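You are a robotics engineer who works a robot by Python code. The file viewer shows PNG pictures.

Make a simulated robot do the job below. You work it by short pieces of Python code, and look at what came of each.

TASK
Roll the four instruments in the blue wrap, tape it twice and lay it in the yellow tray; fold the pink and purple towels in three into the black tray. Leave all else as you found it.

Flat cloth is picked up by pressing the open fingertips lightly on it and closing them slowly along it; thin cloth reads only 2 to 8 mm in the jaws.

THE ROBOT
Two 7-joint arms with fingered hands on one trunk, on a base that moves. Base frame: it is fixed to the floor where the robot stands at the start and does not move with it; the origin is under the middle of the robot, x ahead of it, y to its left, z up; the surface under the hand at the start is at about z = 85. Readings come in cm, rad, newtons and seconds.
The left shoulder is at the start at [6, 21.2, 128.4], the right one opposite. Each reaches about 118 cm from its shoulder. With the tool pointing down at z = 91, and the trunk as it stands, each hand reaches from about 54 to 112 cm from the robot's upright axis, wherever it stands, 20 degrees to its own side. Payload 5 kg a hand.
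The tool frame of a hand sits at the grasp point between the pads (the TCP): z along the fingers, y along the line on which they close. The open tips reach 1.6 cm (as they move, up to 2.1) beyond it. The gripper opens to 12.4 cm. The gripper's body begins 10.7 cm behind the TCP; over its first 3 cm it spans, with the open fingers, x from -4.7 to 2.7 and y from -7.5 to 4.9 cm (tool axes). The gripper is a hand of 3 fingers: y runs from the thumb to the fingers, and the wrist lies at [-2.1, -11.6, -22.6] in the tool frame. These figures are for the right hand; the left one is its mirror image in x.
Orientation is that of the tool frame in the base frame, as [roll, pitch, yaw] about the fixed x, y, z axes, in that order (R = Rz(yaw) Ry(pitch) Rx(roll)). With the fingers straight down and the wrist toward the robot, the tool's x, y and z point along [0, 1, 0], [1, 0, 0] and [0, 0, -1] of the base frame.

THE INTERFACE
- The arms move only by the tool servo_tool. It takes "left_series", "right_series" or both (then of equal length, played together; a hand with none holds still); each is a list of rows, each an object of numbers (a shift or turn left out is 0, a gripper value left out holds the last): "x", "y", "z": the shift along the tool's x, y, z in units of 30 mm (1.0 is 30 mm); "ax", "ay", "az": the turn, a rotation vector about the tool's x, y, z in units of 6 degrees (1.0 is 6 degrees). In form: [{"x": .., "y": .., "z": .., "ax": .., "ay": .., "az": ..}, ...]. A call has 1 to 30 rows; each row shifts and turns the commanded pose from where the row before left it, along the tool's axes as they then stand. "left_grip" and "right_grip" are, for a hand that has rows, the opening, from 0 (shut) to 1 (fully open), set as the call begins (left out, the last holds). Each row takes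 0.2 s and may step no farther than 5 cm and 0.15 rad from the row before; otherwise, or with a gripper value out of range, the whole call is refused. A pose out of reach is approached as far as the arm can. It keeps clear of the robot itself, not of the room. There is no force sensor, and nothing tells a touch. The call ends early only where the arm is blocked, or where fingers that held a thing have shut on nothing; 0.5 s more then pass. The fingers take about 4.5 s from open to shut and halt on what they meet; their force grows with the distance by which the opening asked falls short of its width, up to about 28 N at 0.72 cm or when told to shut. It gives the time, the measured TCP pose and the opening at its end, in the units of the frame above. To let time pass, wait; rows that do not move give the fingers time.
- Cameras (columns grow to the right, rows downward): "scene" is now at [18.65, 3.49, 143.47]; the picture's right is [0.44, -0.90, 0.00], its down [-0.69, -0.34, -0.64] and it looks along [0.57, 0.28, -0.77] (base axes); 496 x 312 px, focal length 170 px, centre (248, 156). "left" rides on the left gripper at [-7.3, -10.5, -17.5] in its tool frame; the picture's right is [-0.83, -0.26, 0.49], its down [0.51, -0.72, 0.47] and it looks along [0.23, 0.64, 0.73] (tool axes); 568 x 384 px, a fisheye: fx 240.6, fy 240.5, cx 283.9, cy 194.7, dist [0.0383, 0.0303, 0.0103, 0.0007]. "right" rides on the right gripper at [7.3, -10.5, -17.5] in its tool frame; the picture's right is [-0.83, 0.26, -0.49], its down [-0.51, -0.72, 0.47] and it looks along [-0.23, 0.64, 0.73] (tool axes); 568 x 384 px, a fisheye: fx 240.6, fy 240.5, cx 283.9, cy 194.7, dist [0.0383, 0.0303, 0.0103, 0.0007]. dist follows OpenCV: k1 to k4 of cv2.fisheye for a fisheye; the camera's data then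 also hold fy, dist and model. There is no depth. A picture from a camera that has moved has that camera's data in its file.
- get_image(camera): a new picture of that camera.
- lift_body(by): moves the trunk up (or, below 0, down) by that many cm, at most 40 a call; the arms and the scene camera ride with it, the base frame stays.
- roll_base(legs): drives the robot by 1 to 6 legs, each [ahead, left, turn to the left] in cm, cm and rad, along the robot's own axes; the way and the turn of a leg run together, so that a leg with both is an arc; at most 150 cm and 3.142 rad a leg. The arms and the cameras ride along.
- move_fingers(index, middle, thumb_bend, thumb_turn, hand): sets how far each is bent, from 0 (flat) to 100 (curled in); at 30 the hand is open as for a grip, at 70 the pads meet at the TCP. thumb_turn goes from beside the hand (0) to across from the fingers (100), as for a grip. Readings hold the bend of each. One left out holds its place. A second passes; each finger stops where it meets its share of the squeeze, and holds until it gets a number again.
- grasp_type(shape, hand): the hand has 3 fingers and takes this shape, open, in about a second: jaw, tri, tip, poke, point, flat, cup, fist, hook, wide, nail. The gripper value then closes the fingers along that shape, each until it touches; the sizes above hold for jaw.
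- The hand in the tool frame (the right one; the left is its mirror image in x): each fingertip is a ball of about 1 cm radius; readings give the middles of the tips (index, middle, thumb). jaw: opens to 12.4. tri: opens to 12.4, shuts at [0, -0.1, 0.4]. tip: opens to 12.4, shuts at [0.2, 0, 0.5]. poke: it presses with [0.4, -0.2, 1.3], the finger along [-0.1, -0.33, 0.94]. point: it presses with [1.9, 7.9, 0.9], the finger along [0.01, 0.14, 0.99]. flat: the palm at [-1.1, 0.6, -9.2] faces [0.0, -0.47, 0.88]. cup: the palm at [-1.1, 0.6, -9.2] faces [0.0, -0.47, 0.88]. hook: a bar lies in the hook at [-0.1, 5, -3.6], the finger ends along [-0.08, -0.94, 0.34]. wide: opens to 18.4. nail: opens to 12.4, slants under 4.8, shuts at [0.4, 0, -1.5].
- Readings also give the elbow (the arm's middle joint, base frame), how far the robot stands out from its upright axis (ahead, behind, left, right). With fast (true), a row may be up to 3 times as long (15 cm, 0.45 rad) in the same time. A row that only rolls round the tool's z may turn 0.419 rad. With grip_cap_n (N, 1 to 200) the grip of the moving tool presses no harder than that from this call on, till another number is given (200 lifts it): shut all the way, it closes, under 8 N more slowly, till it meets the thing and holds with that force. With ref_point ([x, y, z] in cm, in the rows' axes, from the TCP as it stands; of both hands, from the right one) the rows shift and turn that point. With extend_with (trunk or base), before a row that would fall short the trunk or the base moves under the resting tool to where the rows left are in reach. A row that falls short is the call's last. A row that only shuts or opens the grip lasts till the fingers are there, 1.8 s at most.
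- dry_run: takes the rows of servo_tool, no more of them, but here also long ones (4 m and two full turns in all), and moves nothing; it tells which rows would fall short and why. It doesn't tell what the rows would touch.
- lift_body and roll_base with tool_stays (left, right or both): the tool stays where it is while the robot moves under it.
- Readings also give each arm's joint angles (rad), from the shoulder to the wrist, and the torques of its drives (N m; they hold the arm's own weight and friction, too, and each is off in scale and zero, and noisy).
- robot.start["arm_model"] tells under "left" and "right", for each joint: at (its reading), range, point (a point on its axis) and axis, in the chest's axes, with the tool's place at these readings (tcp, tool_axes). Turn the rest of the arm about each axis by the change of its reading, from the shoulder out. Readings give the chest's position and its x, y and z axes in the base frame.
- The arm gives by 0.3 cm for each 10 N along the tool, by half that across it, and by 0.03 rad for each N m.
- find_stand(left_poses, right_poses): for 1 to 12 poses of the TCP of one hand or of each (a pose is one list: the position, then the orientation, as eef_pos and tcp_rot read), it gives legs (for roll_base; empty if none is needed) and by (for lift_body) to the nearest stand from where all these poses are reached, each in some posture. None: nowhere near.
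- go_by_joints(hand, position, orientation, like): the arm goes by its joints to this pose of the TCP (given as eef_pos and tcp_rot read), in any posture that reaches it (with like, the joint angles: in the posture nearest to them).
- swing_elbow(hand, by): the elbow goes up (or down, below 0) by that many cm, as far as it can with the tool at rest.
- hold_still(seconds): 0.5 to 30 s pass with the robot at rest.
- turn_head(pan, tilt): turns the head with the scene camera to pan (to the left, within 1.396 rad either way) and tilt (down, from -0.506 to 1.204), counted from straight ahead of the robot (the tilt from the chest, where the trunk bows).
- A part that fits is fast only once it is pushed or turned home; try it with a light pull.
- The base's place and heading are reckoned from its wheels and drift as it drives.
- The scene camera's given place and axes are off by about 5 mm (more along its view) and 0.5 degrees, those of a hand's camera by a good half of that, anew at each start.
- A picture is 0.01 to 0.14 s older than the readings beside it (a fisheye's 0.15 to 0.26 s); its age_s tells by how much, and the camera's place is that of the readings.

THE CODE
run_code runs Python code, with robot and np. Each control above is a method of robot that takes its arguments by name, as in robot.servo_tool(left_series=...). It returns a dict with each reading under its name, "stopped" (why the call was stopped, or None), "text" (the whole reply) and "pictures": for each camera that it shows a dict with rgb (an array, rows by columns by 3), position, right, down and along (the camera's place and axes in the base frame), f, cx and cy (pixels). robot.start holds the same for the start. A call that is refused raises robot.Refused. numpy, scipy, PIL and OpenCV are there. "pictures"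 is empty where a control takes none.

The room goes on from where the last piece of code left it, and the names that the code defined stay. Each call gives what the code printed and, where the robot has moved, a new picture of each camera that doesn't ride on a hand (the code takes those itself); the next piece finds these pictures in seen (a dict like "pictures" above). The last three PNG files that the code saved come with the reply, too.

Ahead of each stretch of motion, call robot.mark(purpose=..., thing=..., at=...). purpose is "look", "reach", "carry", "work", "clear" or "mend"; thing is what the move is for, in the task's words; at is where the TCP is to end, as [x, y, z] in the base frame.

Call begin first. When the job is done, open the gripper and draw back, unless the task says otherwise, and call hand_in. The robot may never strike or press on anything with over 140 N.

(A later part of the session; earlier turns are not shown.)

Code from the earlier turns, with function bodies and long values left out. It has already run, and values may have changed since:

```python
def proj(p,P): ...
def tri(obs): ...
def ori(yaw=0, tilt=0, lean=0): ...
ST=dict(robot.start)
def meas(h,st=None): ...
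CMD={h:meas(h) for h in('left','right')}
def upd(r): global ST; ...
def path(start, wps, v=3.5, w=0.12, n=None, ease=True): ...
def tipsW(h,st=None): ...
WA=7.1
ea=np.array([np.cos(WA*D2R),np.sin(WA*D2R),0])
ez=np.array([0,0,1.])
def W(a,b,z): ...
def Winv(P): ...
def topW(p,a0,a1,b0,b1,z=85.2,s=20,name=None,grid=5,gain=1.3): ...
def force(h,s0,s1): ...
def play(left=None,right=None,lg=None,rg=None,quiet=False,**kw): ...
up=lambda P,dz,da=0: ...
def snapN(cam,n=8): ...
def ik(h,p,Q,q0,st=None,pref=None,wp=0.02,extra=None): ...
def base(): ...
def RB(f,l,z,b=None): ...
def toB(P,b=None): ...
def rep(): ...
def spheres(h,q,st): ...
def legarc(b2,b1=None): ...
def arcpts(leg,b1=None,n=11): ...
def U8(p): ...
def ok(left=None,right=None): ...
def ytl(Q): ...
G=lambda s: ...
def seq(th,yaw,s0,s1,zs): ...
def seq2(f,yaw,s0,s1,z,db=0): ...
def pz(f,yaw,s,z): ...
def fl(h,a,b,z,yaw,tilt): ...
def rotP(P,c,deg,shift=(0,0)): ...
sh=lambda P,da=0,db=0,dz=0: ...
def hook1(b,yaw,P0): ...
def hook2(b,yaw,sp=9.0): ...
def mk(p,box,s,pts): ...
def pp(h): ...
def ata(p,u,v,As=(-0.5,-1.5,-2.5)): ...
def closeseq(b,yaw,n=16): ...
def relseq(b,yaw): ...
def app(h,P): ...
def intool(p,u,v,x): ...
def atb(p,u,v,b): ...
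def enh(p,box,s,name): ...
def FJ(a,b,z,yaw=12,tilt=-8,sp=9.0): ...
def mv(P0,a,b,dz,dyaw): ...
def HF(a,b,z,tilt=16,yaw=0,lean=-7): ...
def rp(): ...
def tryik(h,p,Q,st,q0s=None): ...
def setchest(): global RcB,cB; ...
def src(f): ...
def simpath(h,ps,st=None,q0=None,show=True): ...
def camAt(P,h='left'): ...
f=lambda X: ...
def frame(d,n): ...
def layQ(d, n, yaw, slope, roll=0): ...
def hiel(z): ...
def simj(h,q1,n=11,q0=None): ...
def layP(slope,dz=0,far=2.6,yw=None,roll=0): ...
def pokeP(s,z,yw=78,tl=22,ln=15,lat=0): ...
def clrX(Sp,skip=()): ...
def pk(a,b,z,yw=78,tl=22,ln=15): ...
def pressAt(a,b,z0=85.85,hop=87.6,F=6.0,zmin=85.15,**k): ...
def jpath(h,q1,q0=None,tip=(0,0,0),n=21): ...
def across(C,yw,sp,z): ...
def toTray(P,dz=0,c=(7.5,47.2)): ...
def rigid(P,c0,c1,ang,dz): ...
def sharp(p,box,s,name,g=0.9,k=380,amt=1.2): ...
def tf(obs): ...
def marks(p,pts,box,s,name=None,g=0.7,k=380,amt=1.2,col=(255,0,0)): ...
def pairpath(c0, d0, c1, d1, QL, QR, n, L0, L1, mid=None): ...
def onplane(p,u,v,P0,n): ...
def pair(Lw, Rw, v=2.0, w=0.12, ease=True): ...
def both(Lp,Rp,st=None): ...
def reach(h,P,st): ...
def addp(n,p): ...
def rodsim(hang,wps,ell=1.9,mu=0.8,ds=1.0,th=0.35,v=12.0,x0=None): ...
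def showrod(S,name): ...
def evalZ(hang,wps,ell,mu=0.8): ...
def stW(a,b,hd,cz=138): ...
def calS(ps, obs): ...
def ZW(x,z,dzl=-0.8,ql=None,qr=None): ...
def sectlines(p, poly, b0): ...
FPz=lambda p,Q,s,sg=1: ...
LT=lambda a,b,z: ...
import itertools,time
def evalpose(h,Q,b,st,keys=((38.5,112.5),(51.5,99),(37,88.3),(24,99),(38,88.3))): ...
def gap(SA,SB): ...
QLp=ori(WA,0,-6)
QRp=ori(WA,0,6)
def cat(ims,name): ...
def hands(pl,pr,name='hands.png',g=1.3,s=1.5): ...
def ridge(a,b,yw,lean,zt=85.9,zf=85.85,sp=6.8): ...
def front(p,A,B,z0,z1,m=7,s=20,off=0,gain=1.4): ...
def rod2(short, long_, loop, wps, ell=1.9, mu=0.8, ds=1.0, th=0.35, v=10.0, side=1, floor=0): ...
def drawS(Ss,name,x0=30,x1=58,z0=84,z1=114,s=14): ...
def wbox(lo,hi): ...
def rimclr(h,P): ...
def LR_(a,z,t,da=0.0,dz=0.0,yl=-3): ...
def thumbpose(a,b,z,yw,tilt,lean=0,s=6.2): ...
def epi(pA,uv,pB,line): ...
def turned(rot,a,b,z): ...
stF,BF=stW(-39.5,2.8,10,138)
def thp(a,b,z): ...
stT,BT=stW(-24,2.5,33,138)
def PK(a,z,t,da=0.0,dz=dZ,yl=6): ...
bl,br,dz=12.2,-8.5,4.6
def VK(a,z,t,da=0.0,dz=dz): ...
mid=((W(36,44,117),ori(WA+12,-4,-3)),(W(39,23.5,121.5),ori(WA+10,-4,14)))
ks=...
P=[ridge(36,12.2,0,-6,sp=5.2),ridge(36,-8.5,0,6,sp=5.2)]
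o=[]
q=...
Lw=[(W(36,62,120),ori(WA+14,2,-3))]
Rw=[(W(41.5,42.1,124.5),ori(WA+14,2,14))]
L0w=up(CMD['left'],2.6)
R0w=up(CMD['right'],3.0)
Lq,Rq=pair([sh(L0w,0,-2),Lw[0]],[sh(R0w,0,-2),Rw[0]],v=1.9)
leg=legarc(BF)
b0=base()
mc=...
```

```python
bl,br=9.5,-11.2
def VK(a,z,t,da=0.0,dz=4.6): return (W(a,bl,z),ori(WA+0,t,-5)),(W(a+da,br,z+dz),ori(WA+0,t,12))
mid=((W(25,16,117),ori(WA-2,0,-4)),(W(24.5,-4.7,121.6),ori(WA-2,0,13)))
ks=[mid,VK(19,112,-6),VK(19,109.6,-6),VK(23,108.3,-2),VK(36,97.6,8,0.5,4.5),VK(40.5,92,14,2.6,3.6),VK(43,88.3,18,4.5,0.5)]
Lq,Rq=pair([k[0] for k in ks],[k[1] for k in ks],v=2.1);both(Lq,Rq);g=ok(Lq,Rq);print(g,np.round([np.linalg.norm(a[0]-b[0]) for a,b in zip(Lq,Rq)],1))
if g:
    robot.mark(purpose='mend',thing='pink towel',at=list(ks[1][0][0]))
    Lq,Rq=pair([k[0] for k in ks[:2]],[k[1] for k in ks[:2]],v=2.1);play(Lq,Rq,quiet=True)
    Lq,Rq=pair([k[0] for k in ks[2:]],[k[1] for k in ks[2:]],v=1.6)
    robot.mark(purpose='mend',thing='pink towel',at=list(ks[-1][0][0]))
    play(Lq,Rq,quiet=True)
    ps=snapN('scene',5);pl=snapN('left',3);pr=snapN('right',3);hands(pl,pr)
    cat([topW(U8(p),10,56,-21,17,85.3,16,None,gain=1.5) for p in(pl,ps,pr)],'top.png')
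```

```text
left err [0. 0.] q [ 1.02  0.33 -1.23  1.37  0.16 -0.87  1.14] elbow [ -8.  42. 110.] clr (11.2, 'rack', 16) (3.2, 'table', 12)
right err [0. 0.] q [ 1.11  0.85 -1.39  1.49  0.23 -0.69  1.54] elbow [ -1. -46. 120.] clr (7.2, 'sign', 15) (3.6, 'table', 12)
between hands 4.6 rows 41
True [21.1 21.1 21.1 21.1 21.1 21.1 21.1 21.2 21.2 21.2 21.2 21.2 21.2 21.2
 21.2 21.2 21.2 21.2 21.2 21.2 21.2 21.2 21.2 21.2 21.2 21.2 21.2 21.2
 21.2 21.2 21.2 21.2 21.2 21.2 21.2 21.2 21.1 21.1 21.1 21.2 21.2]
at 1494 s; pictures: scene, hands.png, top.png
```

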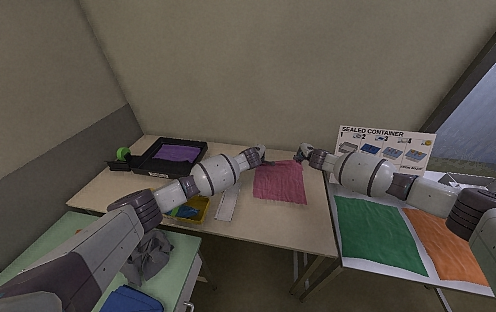

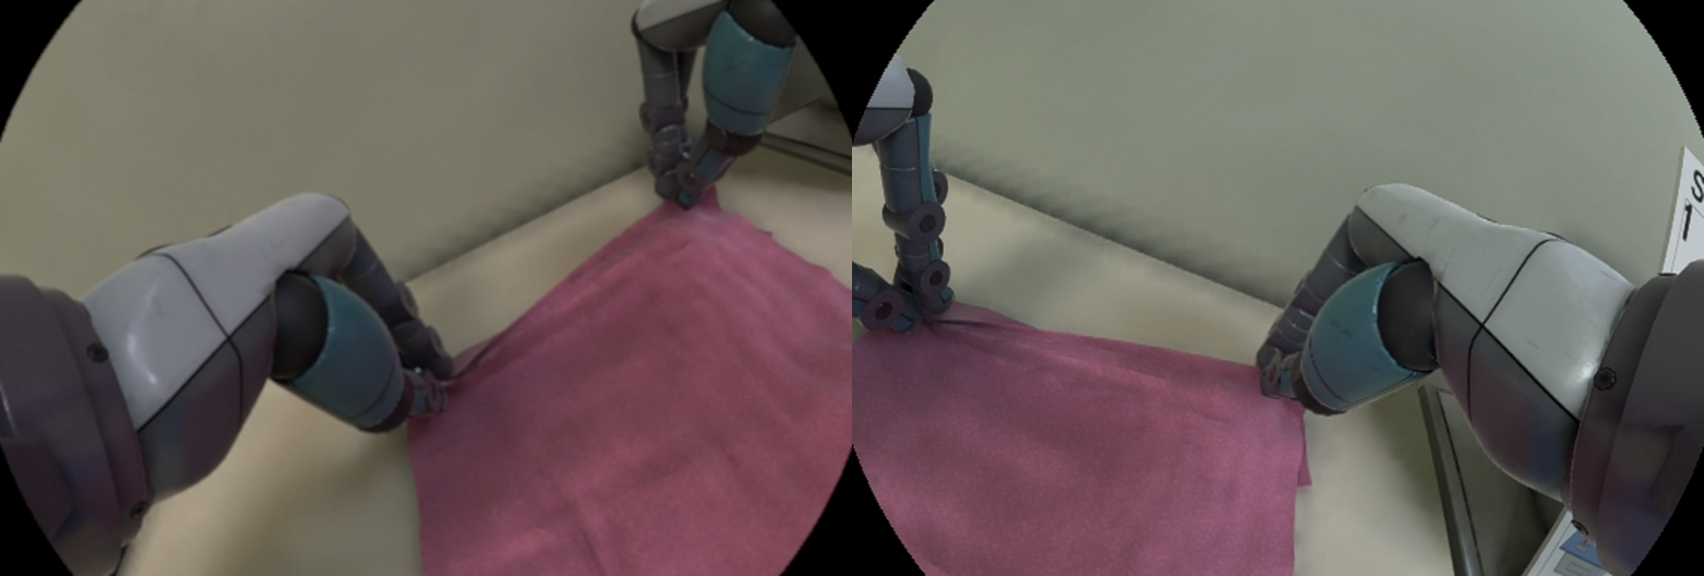

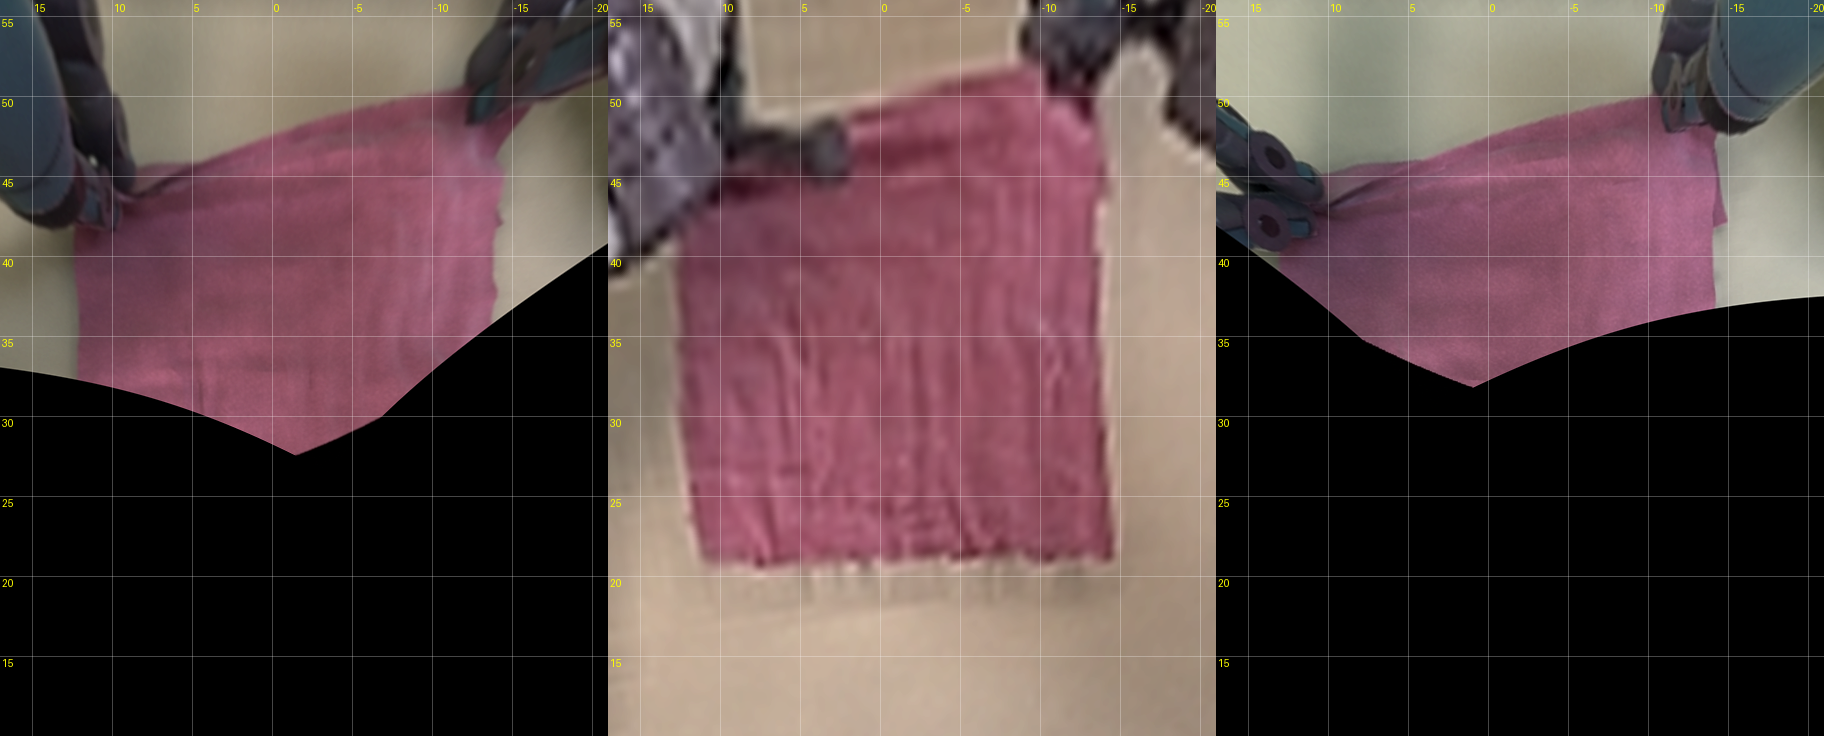

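```python
La=sh(CMD['left'],0.3,0,0.8);Ra=sh(CMD['right'],0.3,0,0.8)
robot.mark(purpose='clear',thing='pink towel',at=list(La[0]))
play(path(CMD['left'],[La],n=4,ease=False)+[La]*2,path(CMD['right'],[Ra],n=4,ease=False)+[Ra]*2,lg=G(5.6),rg=G(5.6),quiet=True)
Lw=[(La[0]+4*ez-ea*0.5,La[1]),(W(31,10.5,96),QLp)];Rw=[(Ra[0]+4*ez-ea*0.5,Ra[1]),(W(31,-12.3,96),QRp)]
Lq,Rq=pair(Lw,Rw,v=2.2,w=0.11);both(Lq,Rq)
robot.mark(purpose='reach',thing='pink towel',at=list(Lw[-1][0]))
play(Lq,Rq,quiet=True)
print(ST['left_fingertips'],ST['right_fingertips'])
ps=snapN('scene',6);pl=snapN('left',4);pr=snapN('right',4);hands(pl,pr)
cat([topW(U8(p),13,55,-21,17,85.3,16,None,gain=1.5) for p in(pl,ps,pr)],'top.png')
```

```text
left err [0. 0.] q [ 1.09  0.47 -1.19  1.71  0.58 -1.25  1.01] elbow [ -9.  48. 114.] clr (11.7, 'wall', 13) (5.0, 'table', 12)
right err [0. 0.] q [ 1.27  1.06 -1.48  1.93  0.68 -1.05  1.32] elbow [ -4. -53. 127.] clr (7.2, 'sign', 15) (5.5, 'table', 12)
between hands 4.6 rows 12
[[-0.85, 2.73, 0.49], [1.6, 2.85, 0.52], [0.0, -2.77, 0.44]] [[0.82, 2.65, 0.55], [-1.56, 2.72, 0.51], [-0.05, -2.89, 0.44]]
at 1498 s; pictures: scene, hands.png, top.png
```

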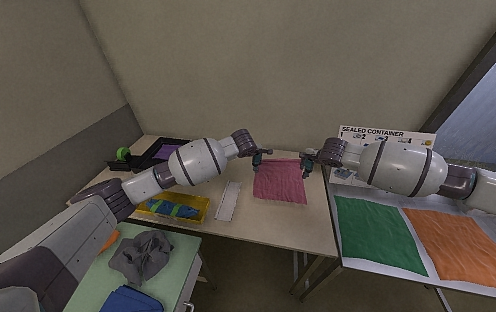

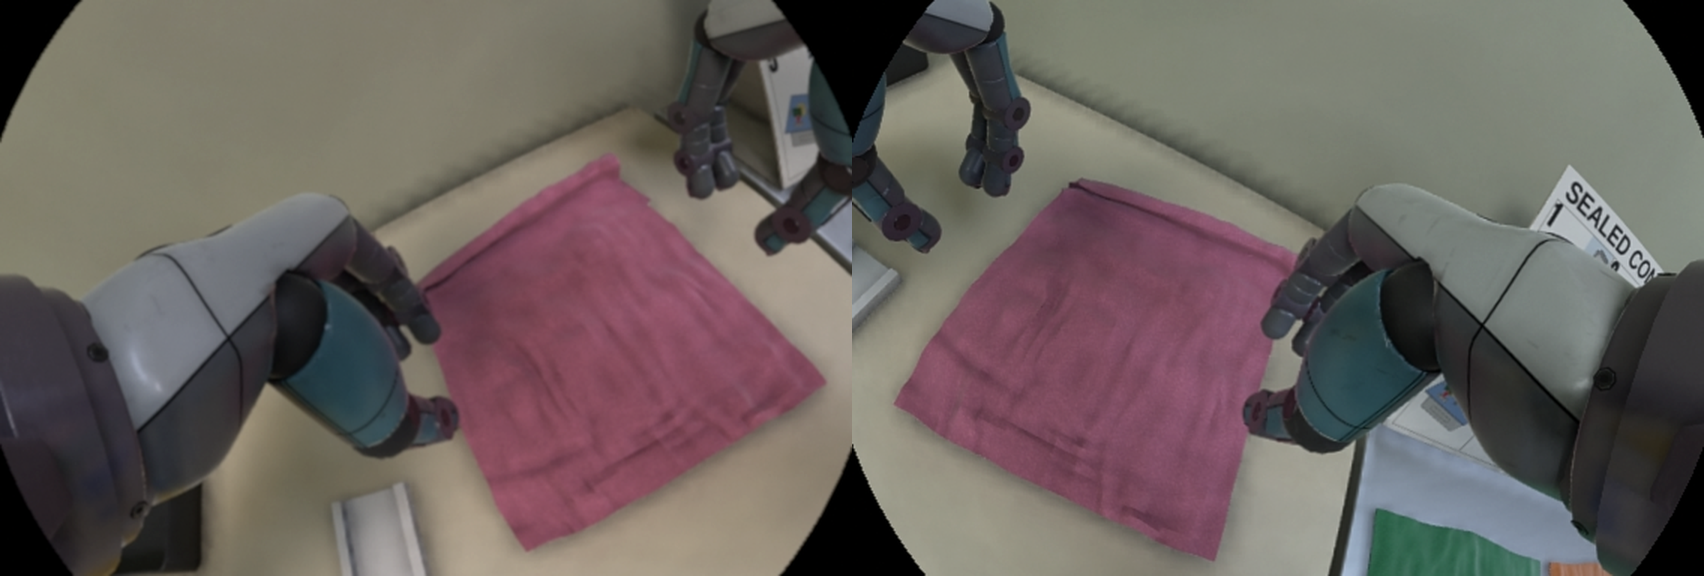

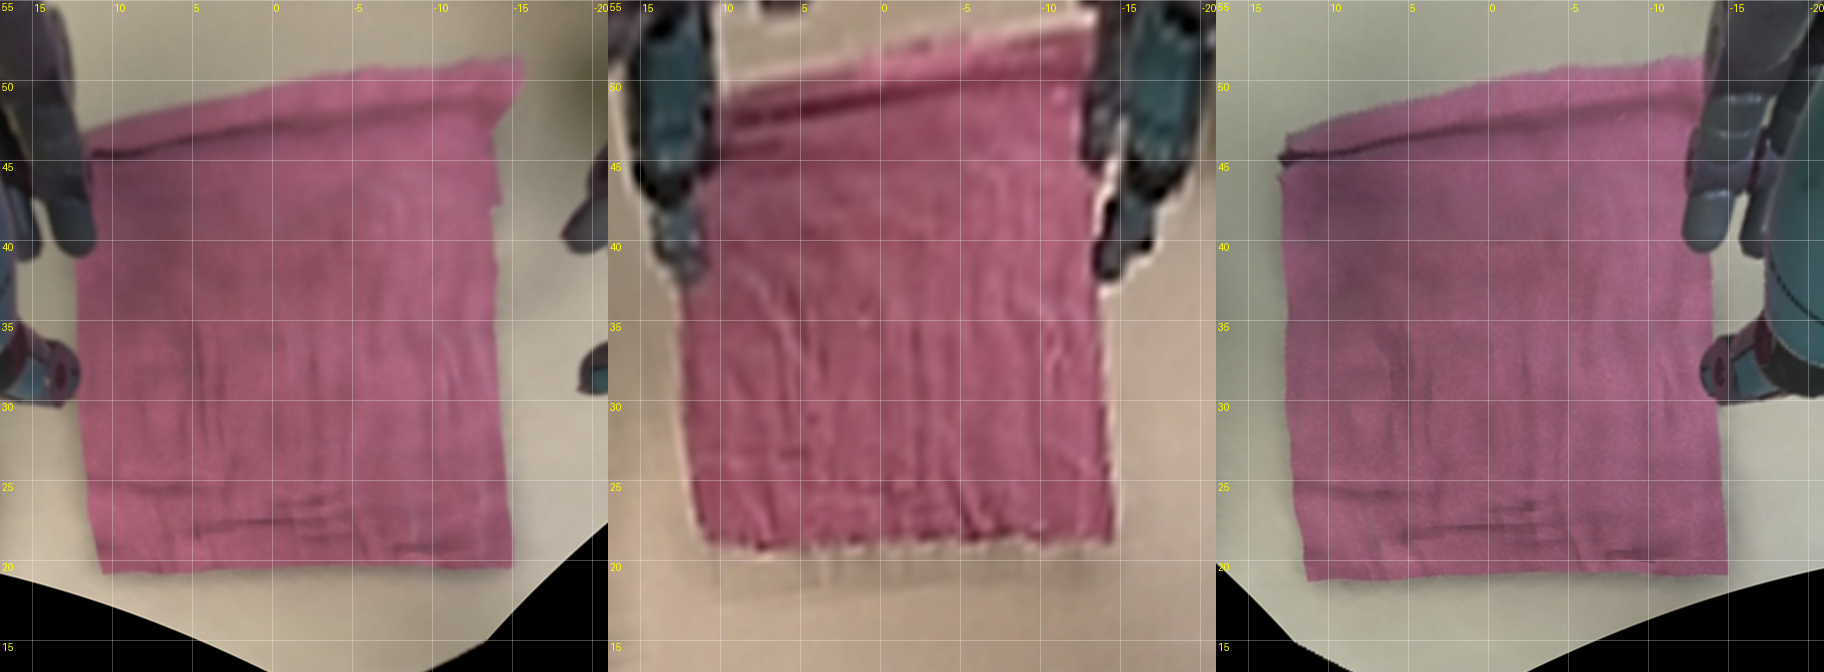

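```python
PL=ridge(32.1,9.9,1,-6,sp=5.5);PR=ridge(32.0,-11.7,1,6,sp=5.5)
Lq,Rq=pair([up(PL,3),up(PL,0.8)],[up(PR,3),up(PR,0.8)],v=2.0)
robot.mark(purpose='reach',thing='pink towel',at=list(PL[0]))
play(Lq,Rq,quiet=True)
s0=dict(ST)
PL2=up(PL,-0.15);PR2=up(PR,-0.15)
play([up(PL,0.4),PL,PL2],[up(PR,0.4),PR,PR2],quiet=True)
for h in('left','right'):print(h,[Winv(t).round(2) for t in tipsW(h)],force(h,s0,ST),(meas(h)[0]-CMD[h][0]).round(2))
play([PL2]*9,[PR2]*9,lg=0,rg=0,grip_cap_n=22,quiet=True)
for h in('left','right'):print(h,[Winv(t).round(2) for t in tipsW(h)],force(h,s0,ST),(meas(h)[0]-CMD[h][0]).round(2))
pl=snapN('left',3);pr=snapN('right',3);hands(pl,pr)
sharp(pl,(420,100,540,210),7,'l.png',g=0.7);sharp(pr,(20,100,140,210),7,'r.png',g=0.7)
```

```text
left [array([34.94,  9.14, 86.14]), array([34.87, 11.61, 86.01]), array([29.43,  9.88, 86.04])] [-0.1  1.1 12.1] [0.09 0.05 0.34]
right [array([ 34.52, -10.89,  86.12]), array([ 34.6 , -13.19,  86.12]), array([ 29.06, -11.8 ,  86.15])] [ 2.9 -1.5 13.9] [-0.11 -0.08  0.38]
left [array([33.02,  9.1 , 86.1 ]), array([32.39, 11.31, 86.06]), array([31.03,  9.86, 86.05])] [-0.4 -1.2  7.8] [ 0.03 -0.09  0.39]
right [array([ 32.12, -10.91,  86.18]), array([ 32.53, -13.1 ,  86.  ]), array([ 31.37, -11.83,  86.13])] [-1.   0.4  8.4] [-0.07  0.03  0.31]
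at 1505 s; pictures: scene, hands.png, l.png, r.png
```

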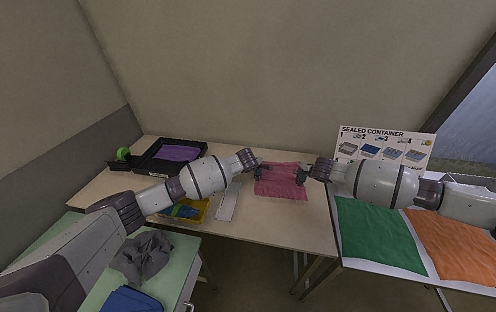

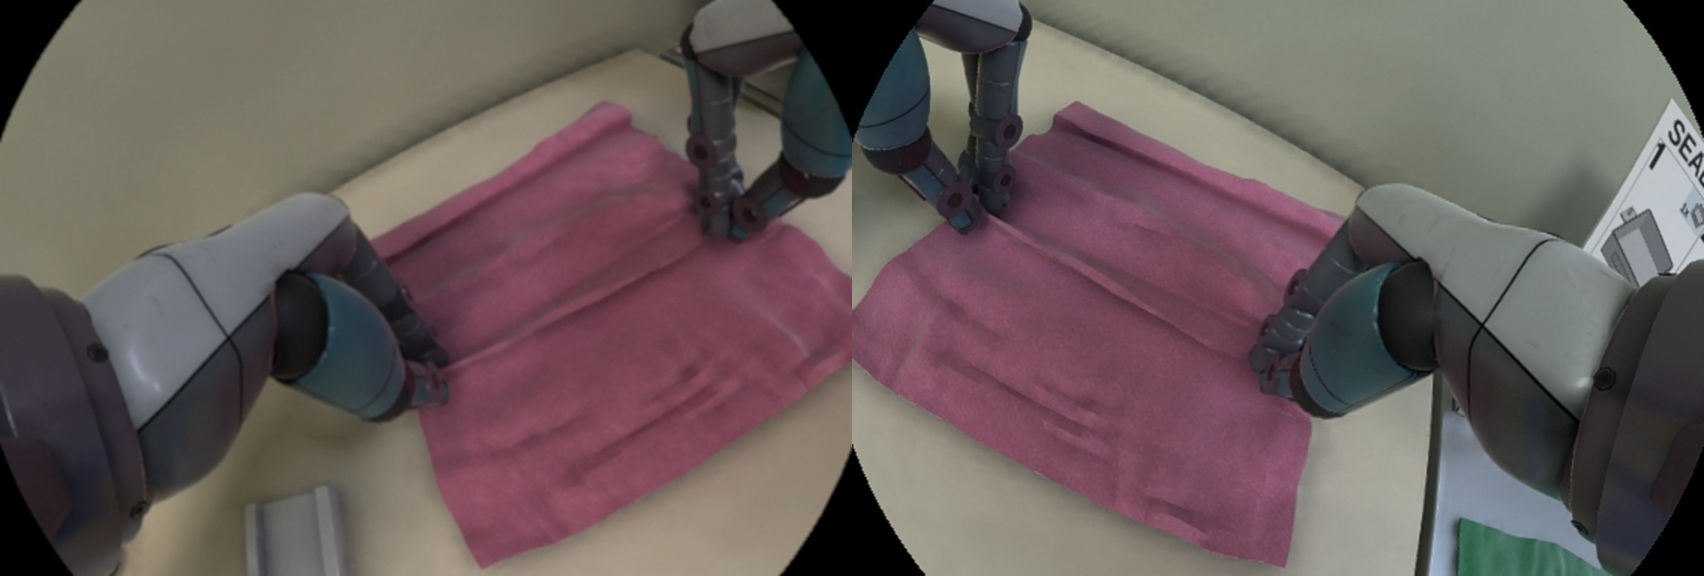

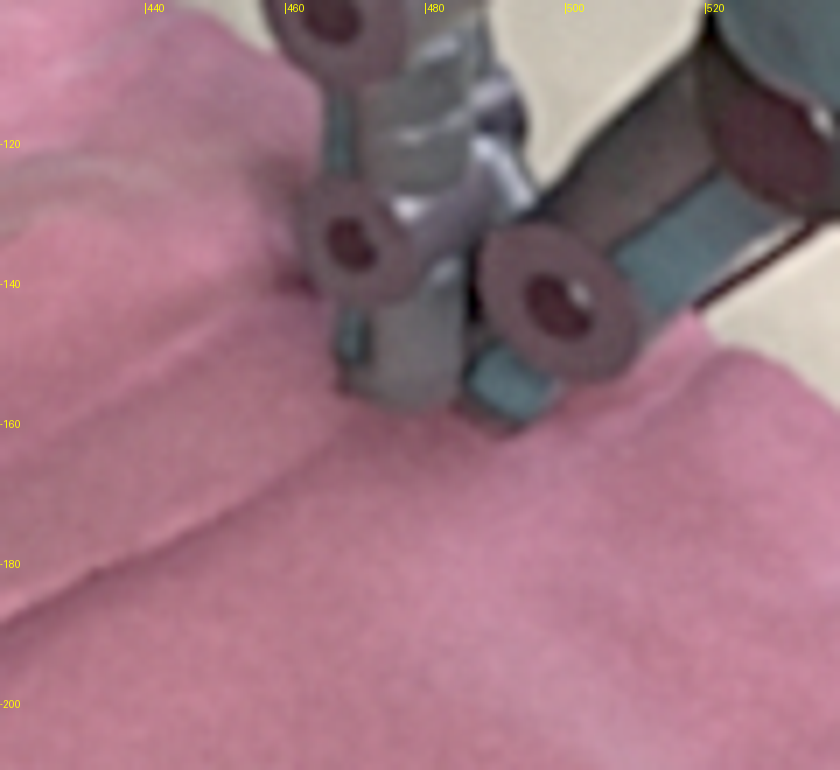

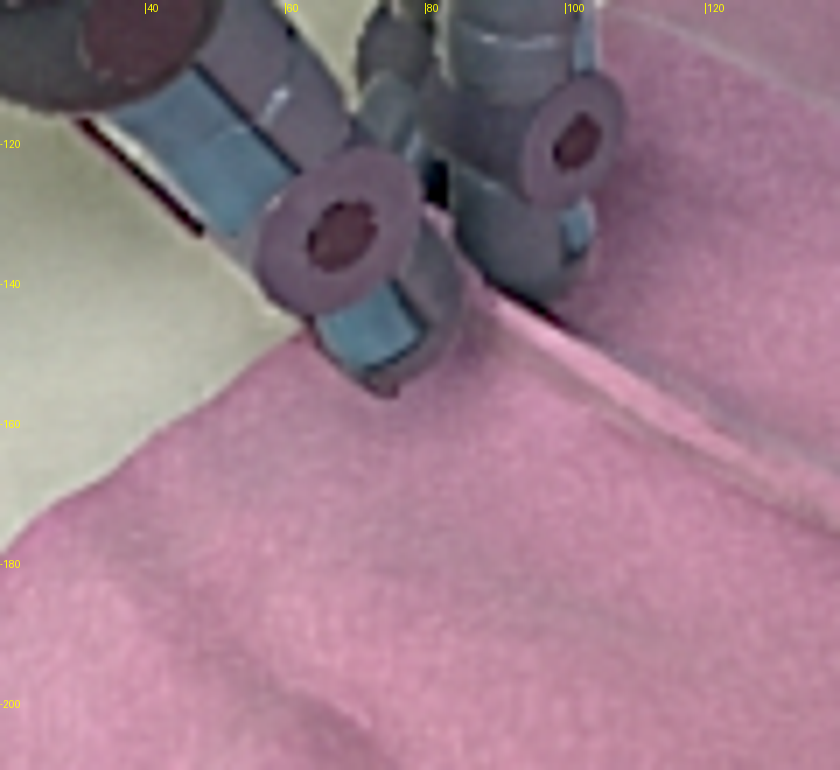

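```python
robot.mark(purpose='carry',thing='pink towel',at=list(PR[0]+2.5*ez))
play([up(PL,0.2)]*4,path(PR2,[up(PR,2.5)],n=4),quiet=True)
pl=snapN('left',3);pr=snapN('right',3);hands(pl,pr)
sharp(pl,(420,90,540,210),7,'l.png',g=0.7);print(ST['right_fingertips'])
```

```text
[[0.76, 0.2, 0.38], [-1.54, 0.56, 0.41], [-0.15, -0.57, 0.33]]
at 1506 s; pictures: scene, hands.png, l.png
```

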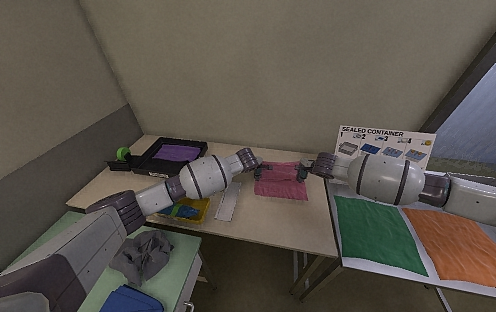

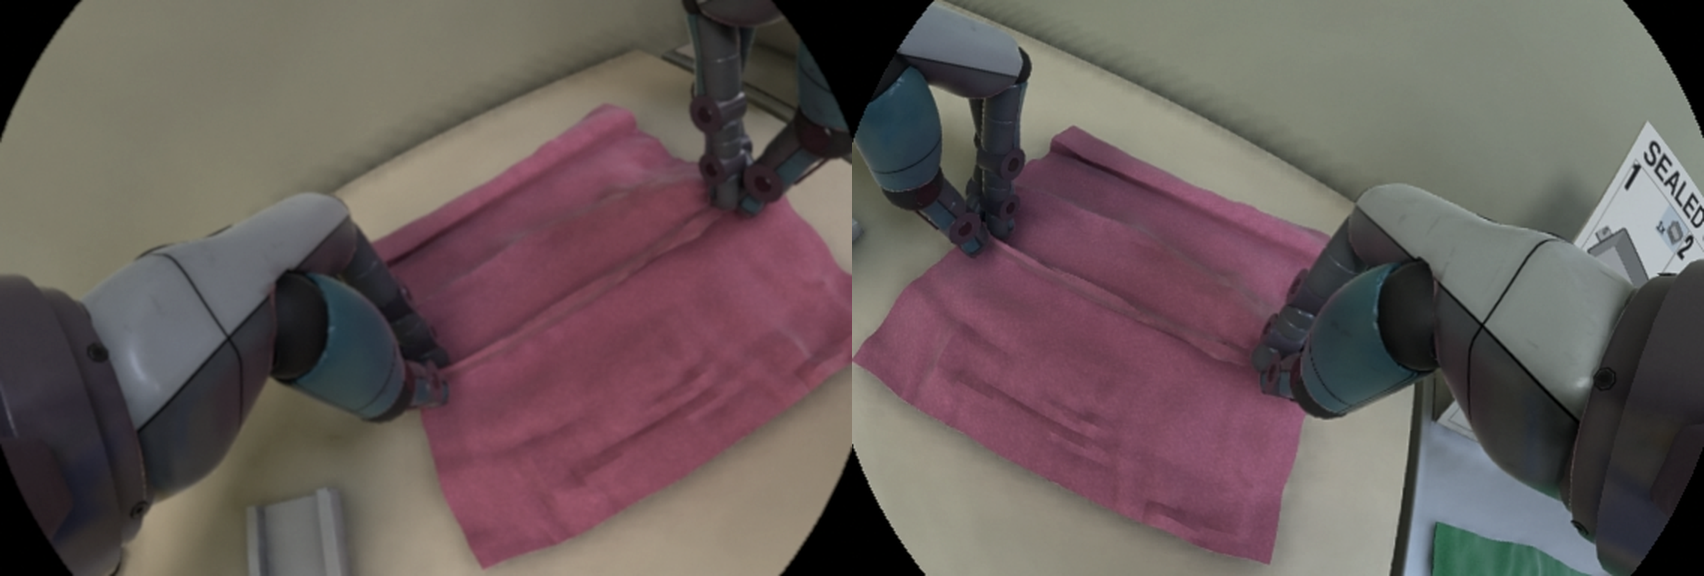

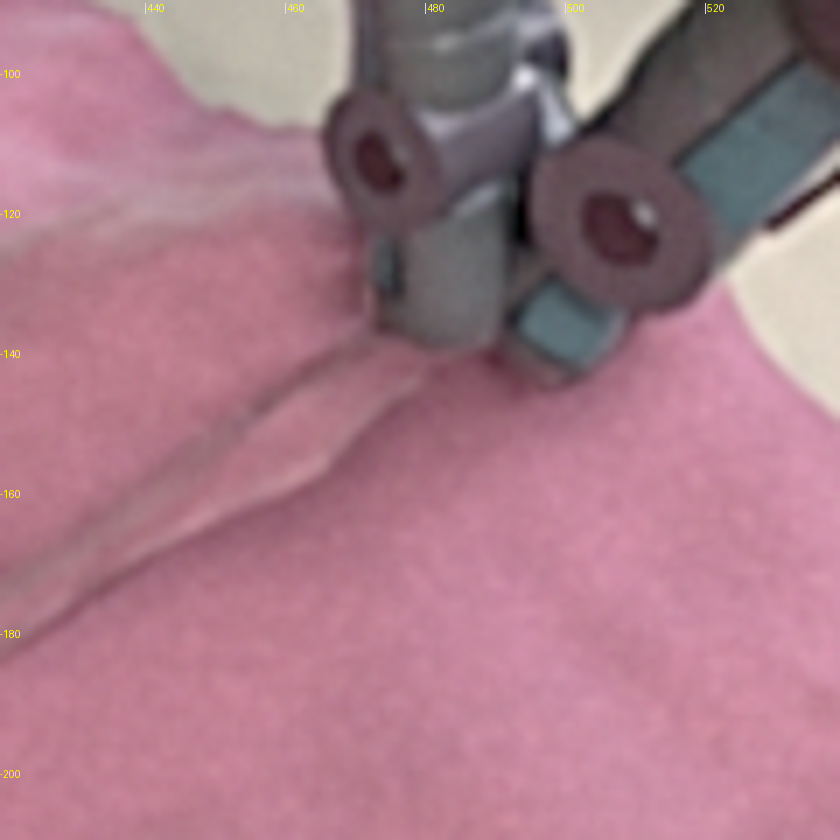

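```python
print(np.linalg.norm(PL[0]-PR[0]))
Lw=[up(PL,2.6),(W(33,9.9,93),PL[1]),(W(32,10.2,105),ori(WA-1,6,-6)),(W(28,10.7,120),ori(WA-6,12,-4))]
Rw=[up(PR,3.0),(W(33,-11.6,93),PR[1]),(W(31.5,-11.2,105),ori(WA-1,6,8)),(W(26.6,-10.6,120),ori(WA-6,12,10))]
Lq,Rq=pair(Lw,Rw,v=1.7);both(Lq,Rq);g=ok(Lq,Rq);print(g,np.round([np.linalg.norm(a[0]-b[0]) for a,b in zip(Lq,Rq)],1))
if g:
    robot.mark(purpose='carry',thing='pink towel',at=list(Lw[-1][0]))
    play(Lq,Rq,quiet=True);time.sleep(2)
    ps=snapN('scene',6);pl=snapN('left',3);pr=snapN('right',3);hands(pl,pr)
    pc=calS(ps,[(tipsW('left')[2],*(proj(ps,tipsW('left')[2])-[1.4,0.8])),(tipsW('right')[2],*(proj(ps,tipsW('right')[2])-[2,2.2]))])
    cat([front(U8(pc),meas('left')[0],meas('right')[0],86,125,m=8,s=20,gain=1.4)],'fr.png')
```

```text
21.683833940813365
left err [0. 0.] q [ 1.3   0.54 -1.08  2.    0.68 -1.44  1.  ] elbow [ -7.  52. 124.] clr (7.6, 'rack', 12) (2.2, 'table', 12)
right err [0. 0.] q [ 1.49  1.14 -1.32  2.26  0.73 -1.39  1.5 ] elbow [ -6. -56. 134.] clr (11.5, 'sign', 15) (3.9, 'table', 12)
between hands 3.9 rows 24
True [21.7 21.7 21.7 21.6 21.5 21.5 21.5 21.5 21.4 21.4 21.4 21.4 21.4 21.4
 21.4 21.4 21.4 21.4 21.4 21.4 21.4 21.3 21.3 21.3]
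at 1514 s; pictures: scene, hands.png, fr.png
```

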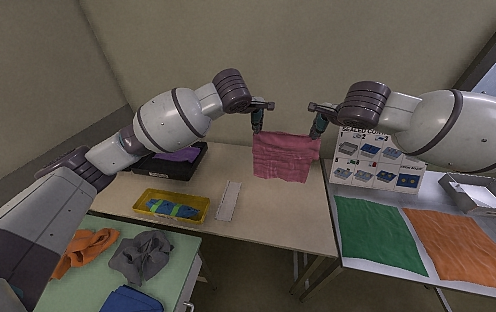

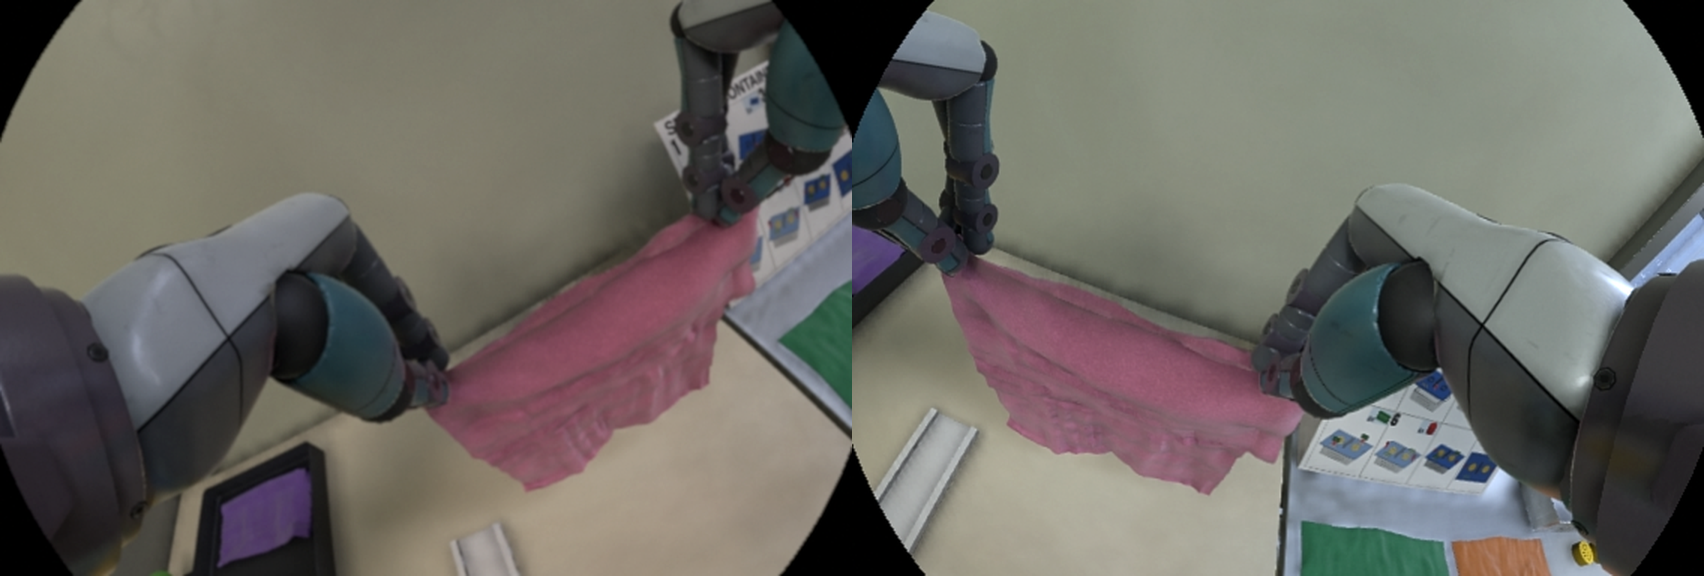

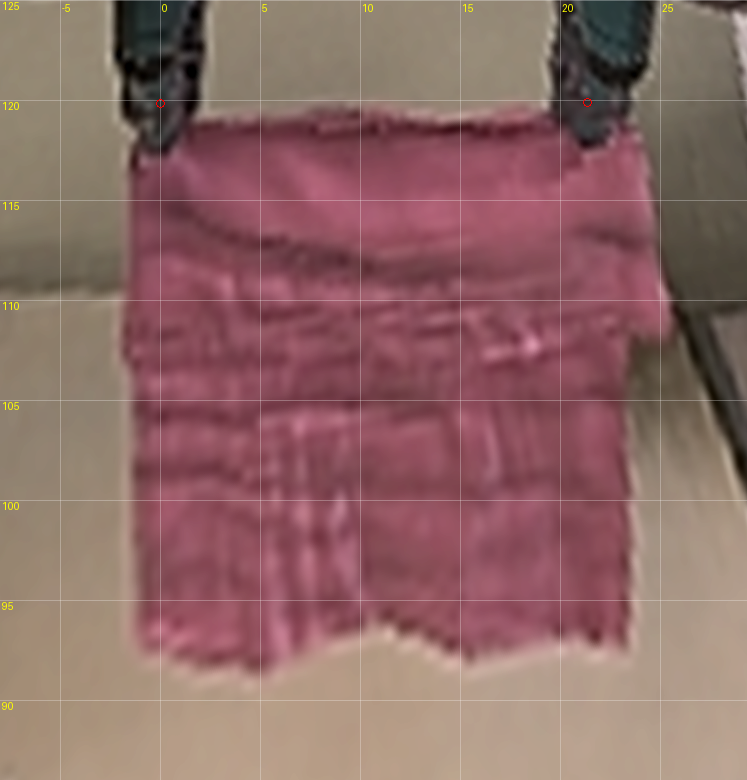

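```python
ps=snapN('scene',6);pl=snapN('left',4);pr=snapN('right',4)
sharp(ps,(240,120,330,195),10,'sc.png');sharp(pl,(270,120,520,340),4,'l.png',g=0.8);sharp(pr,(50,150,310,340),4,'r.png',g=0.8)
```

```text
at 1514 s; pictures: sc.png, l.png, r.png
```

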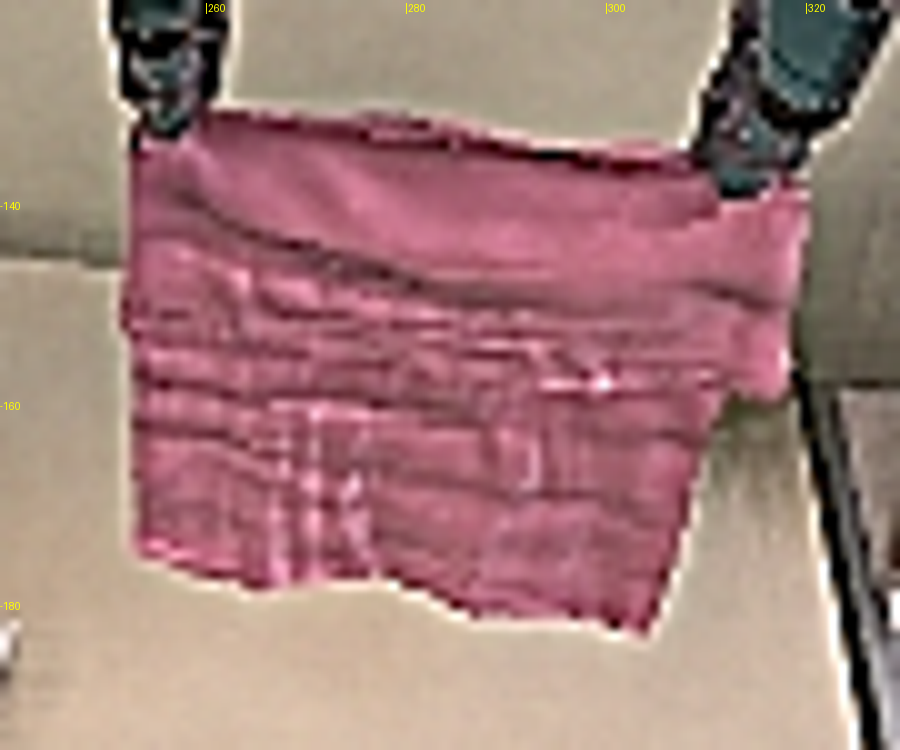

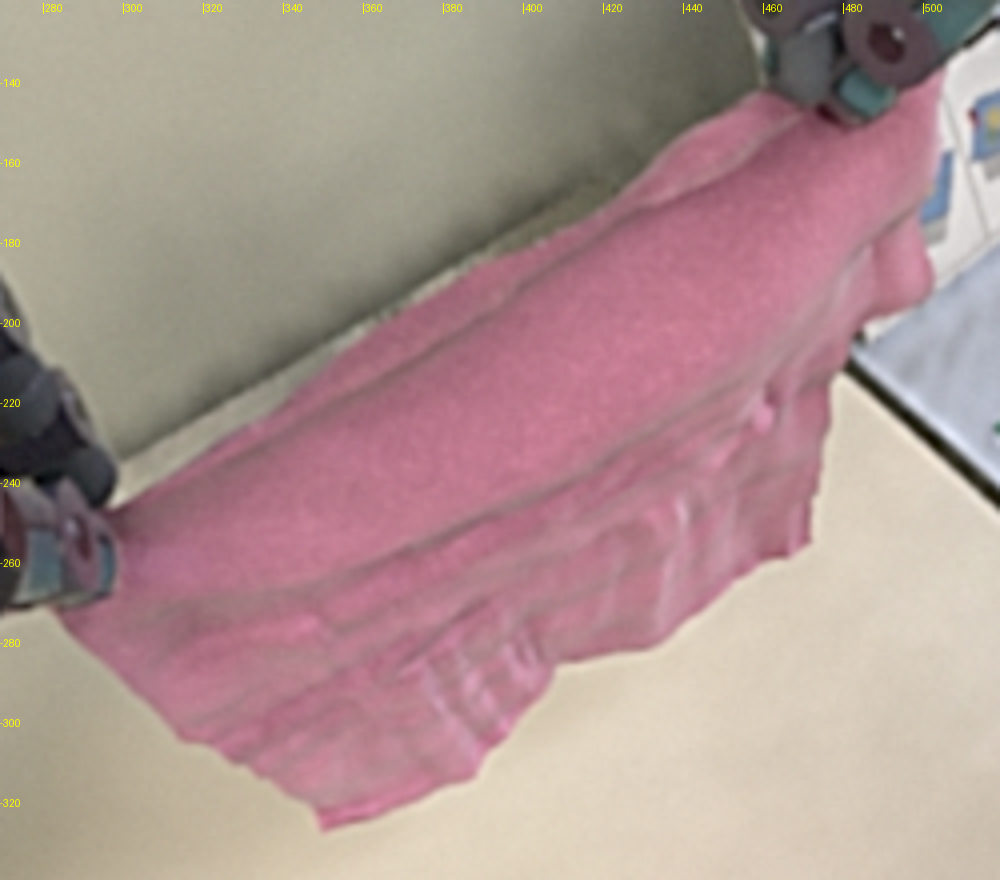

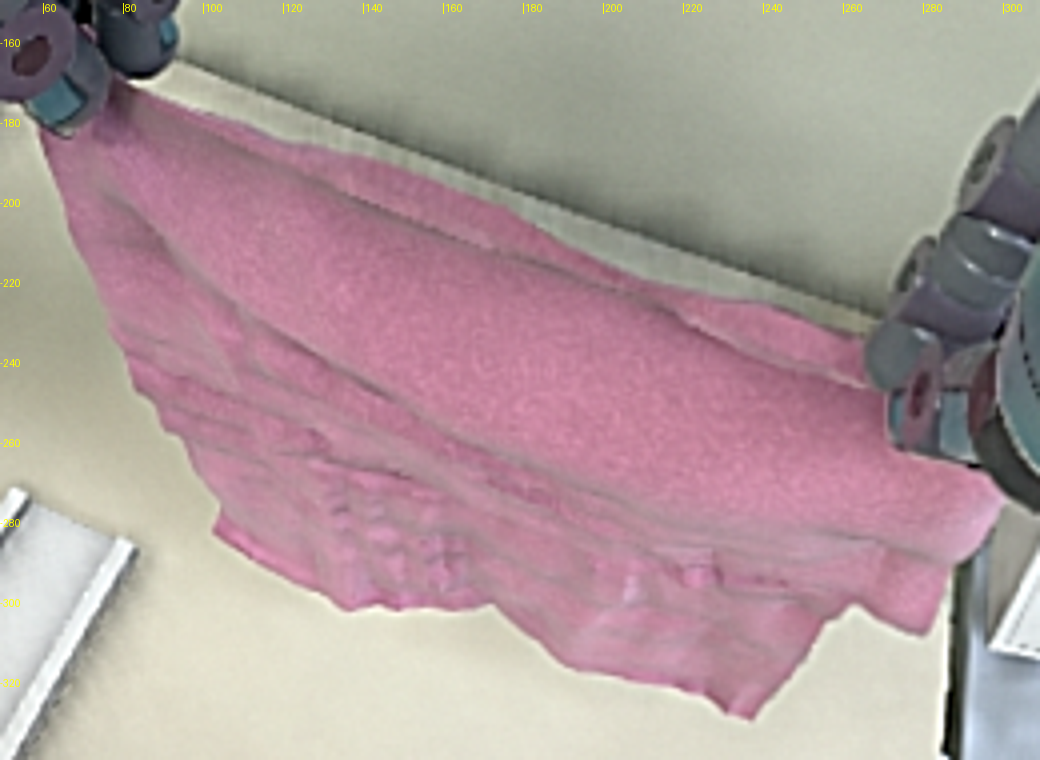

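```python
pc=calS(ps,[(tipsW('left')[2],256,130.6),(tipsW('right')[2],313.7,136.3)])
print(proj(ps,tipsW('left')[2]),proj(ps,tipsW('right')[2]))
for nm,obs in dict(LL=[(pc,253,175),(pl,349.5,327),(pr,102,282)],LR=[(pc,304.3,183.3),(pl,472,255),(pr,237,329)],SR=[(pc,317.7,159.3),(pl,502,192.5),(pr,280.5,308)],SL=[(pc,251.5,152),(pl,315,304.5),(pr,82.5,246)]).items():
    X,res=tri(obs);print(nm,f(X),res)
print(f(meas('left')[0]),f(meas('right')[0]))
leg=legarc(BT)
robot.mark(purpose='carry',thing='pink towel',at=list(W(35,36,120)))
r=robot.roll_base(legs=[leg]);upd(r);print(r['stopped']);rep();print(f(np.r_[base()[:2],0]),np.degrees(base()[2])-WA)
for h in('left','right'):print(h,f(meas(h)[0]),ytl(meas(h)[1]))
ps=snapN('scene',4);pl=snapN('left',4);pr=snapN('right',3);hands(pl,pr)
cat([topW(U8(pl),18,57,40,86,z,16,None,gain=2.4) for z in(85.6,89.8)],'top.png')
```

```text
[257.35616283 131.58593163] [315.74985015 138.39702138]
LL [26.65 11.94 94.22] [0.37 0.34 0.25]
LR [ 26.58 -12.72  92.26] [0.09 0.18 0.2 ]
SR [ 25.23 -14.41 109.04] [0.08 0.13 0.16]
SL [ 26.28  12.2  108.18] [0.48 0.79 1.26]
[ 27.99  10.75 119.85] [ 26.44 -10.58 119.87]
None
chest [-2.100e+00  1.000e-01  1.381e+02] bow 6.8 out [73.0, 26.0, 52.0, 72.0] travel [-56.3, 0.0] base (27.68, -6.26, 0.703)
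   left tcp [ 81.8  34.2 119.9] elbow [ 30.  53. 123.] q [1.302, 0.541, -1.079, 2.0, 0.675, -1.436, 0.998]
   right tcp [ 91.1  14.9 120. ] elbow [ 86. -40. 134.] q [1.485, 1.143, -1.309, 2.267, 0.731, -1.4, 1.503]
[-23.45   2.87   0.  ] 32.67893299769687
left [ 35.51  35.79 119.91] (np.float64(16.5), np.float64(12.0), np.float64(-4.1))
right [ 42.19  15.5  119.95] (np.float64(16.2), np.float64(11.9), np.float64(10.1))
at 1519 s; pictures: scene, hands.png, top.png
```

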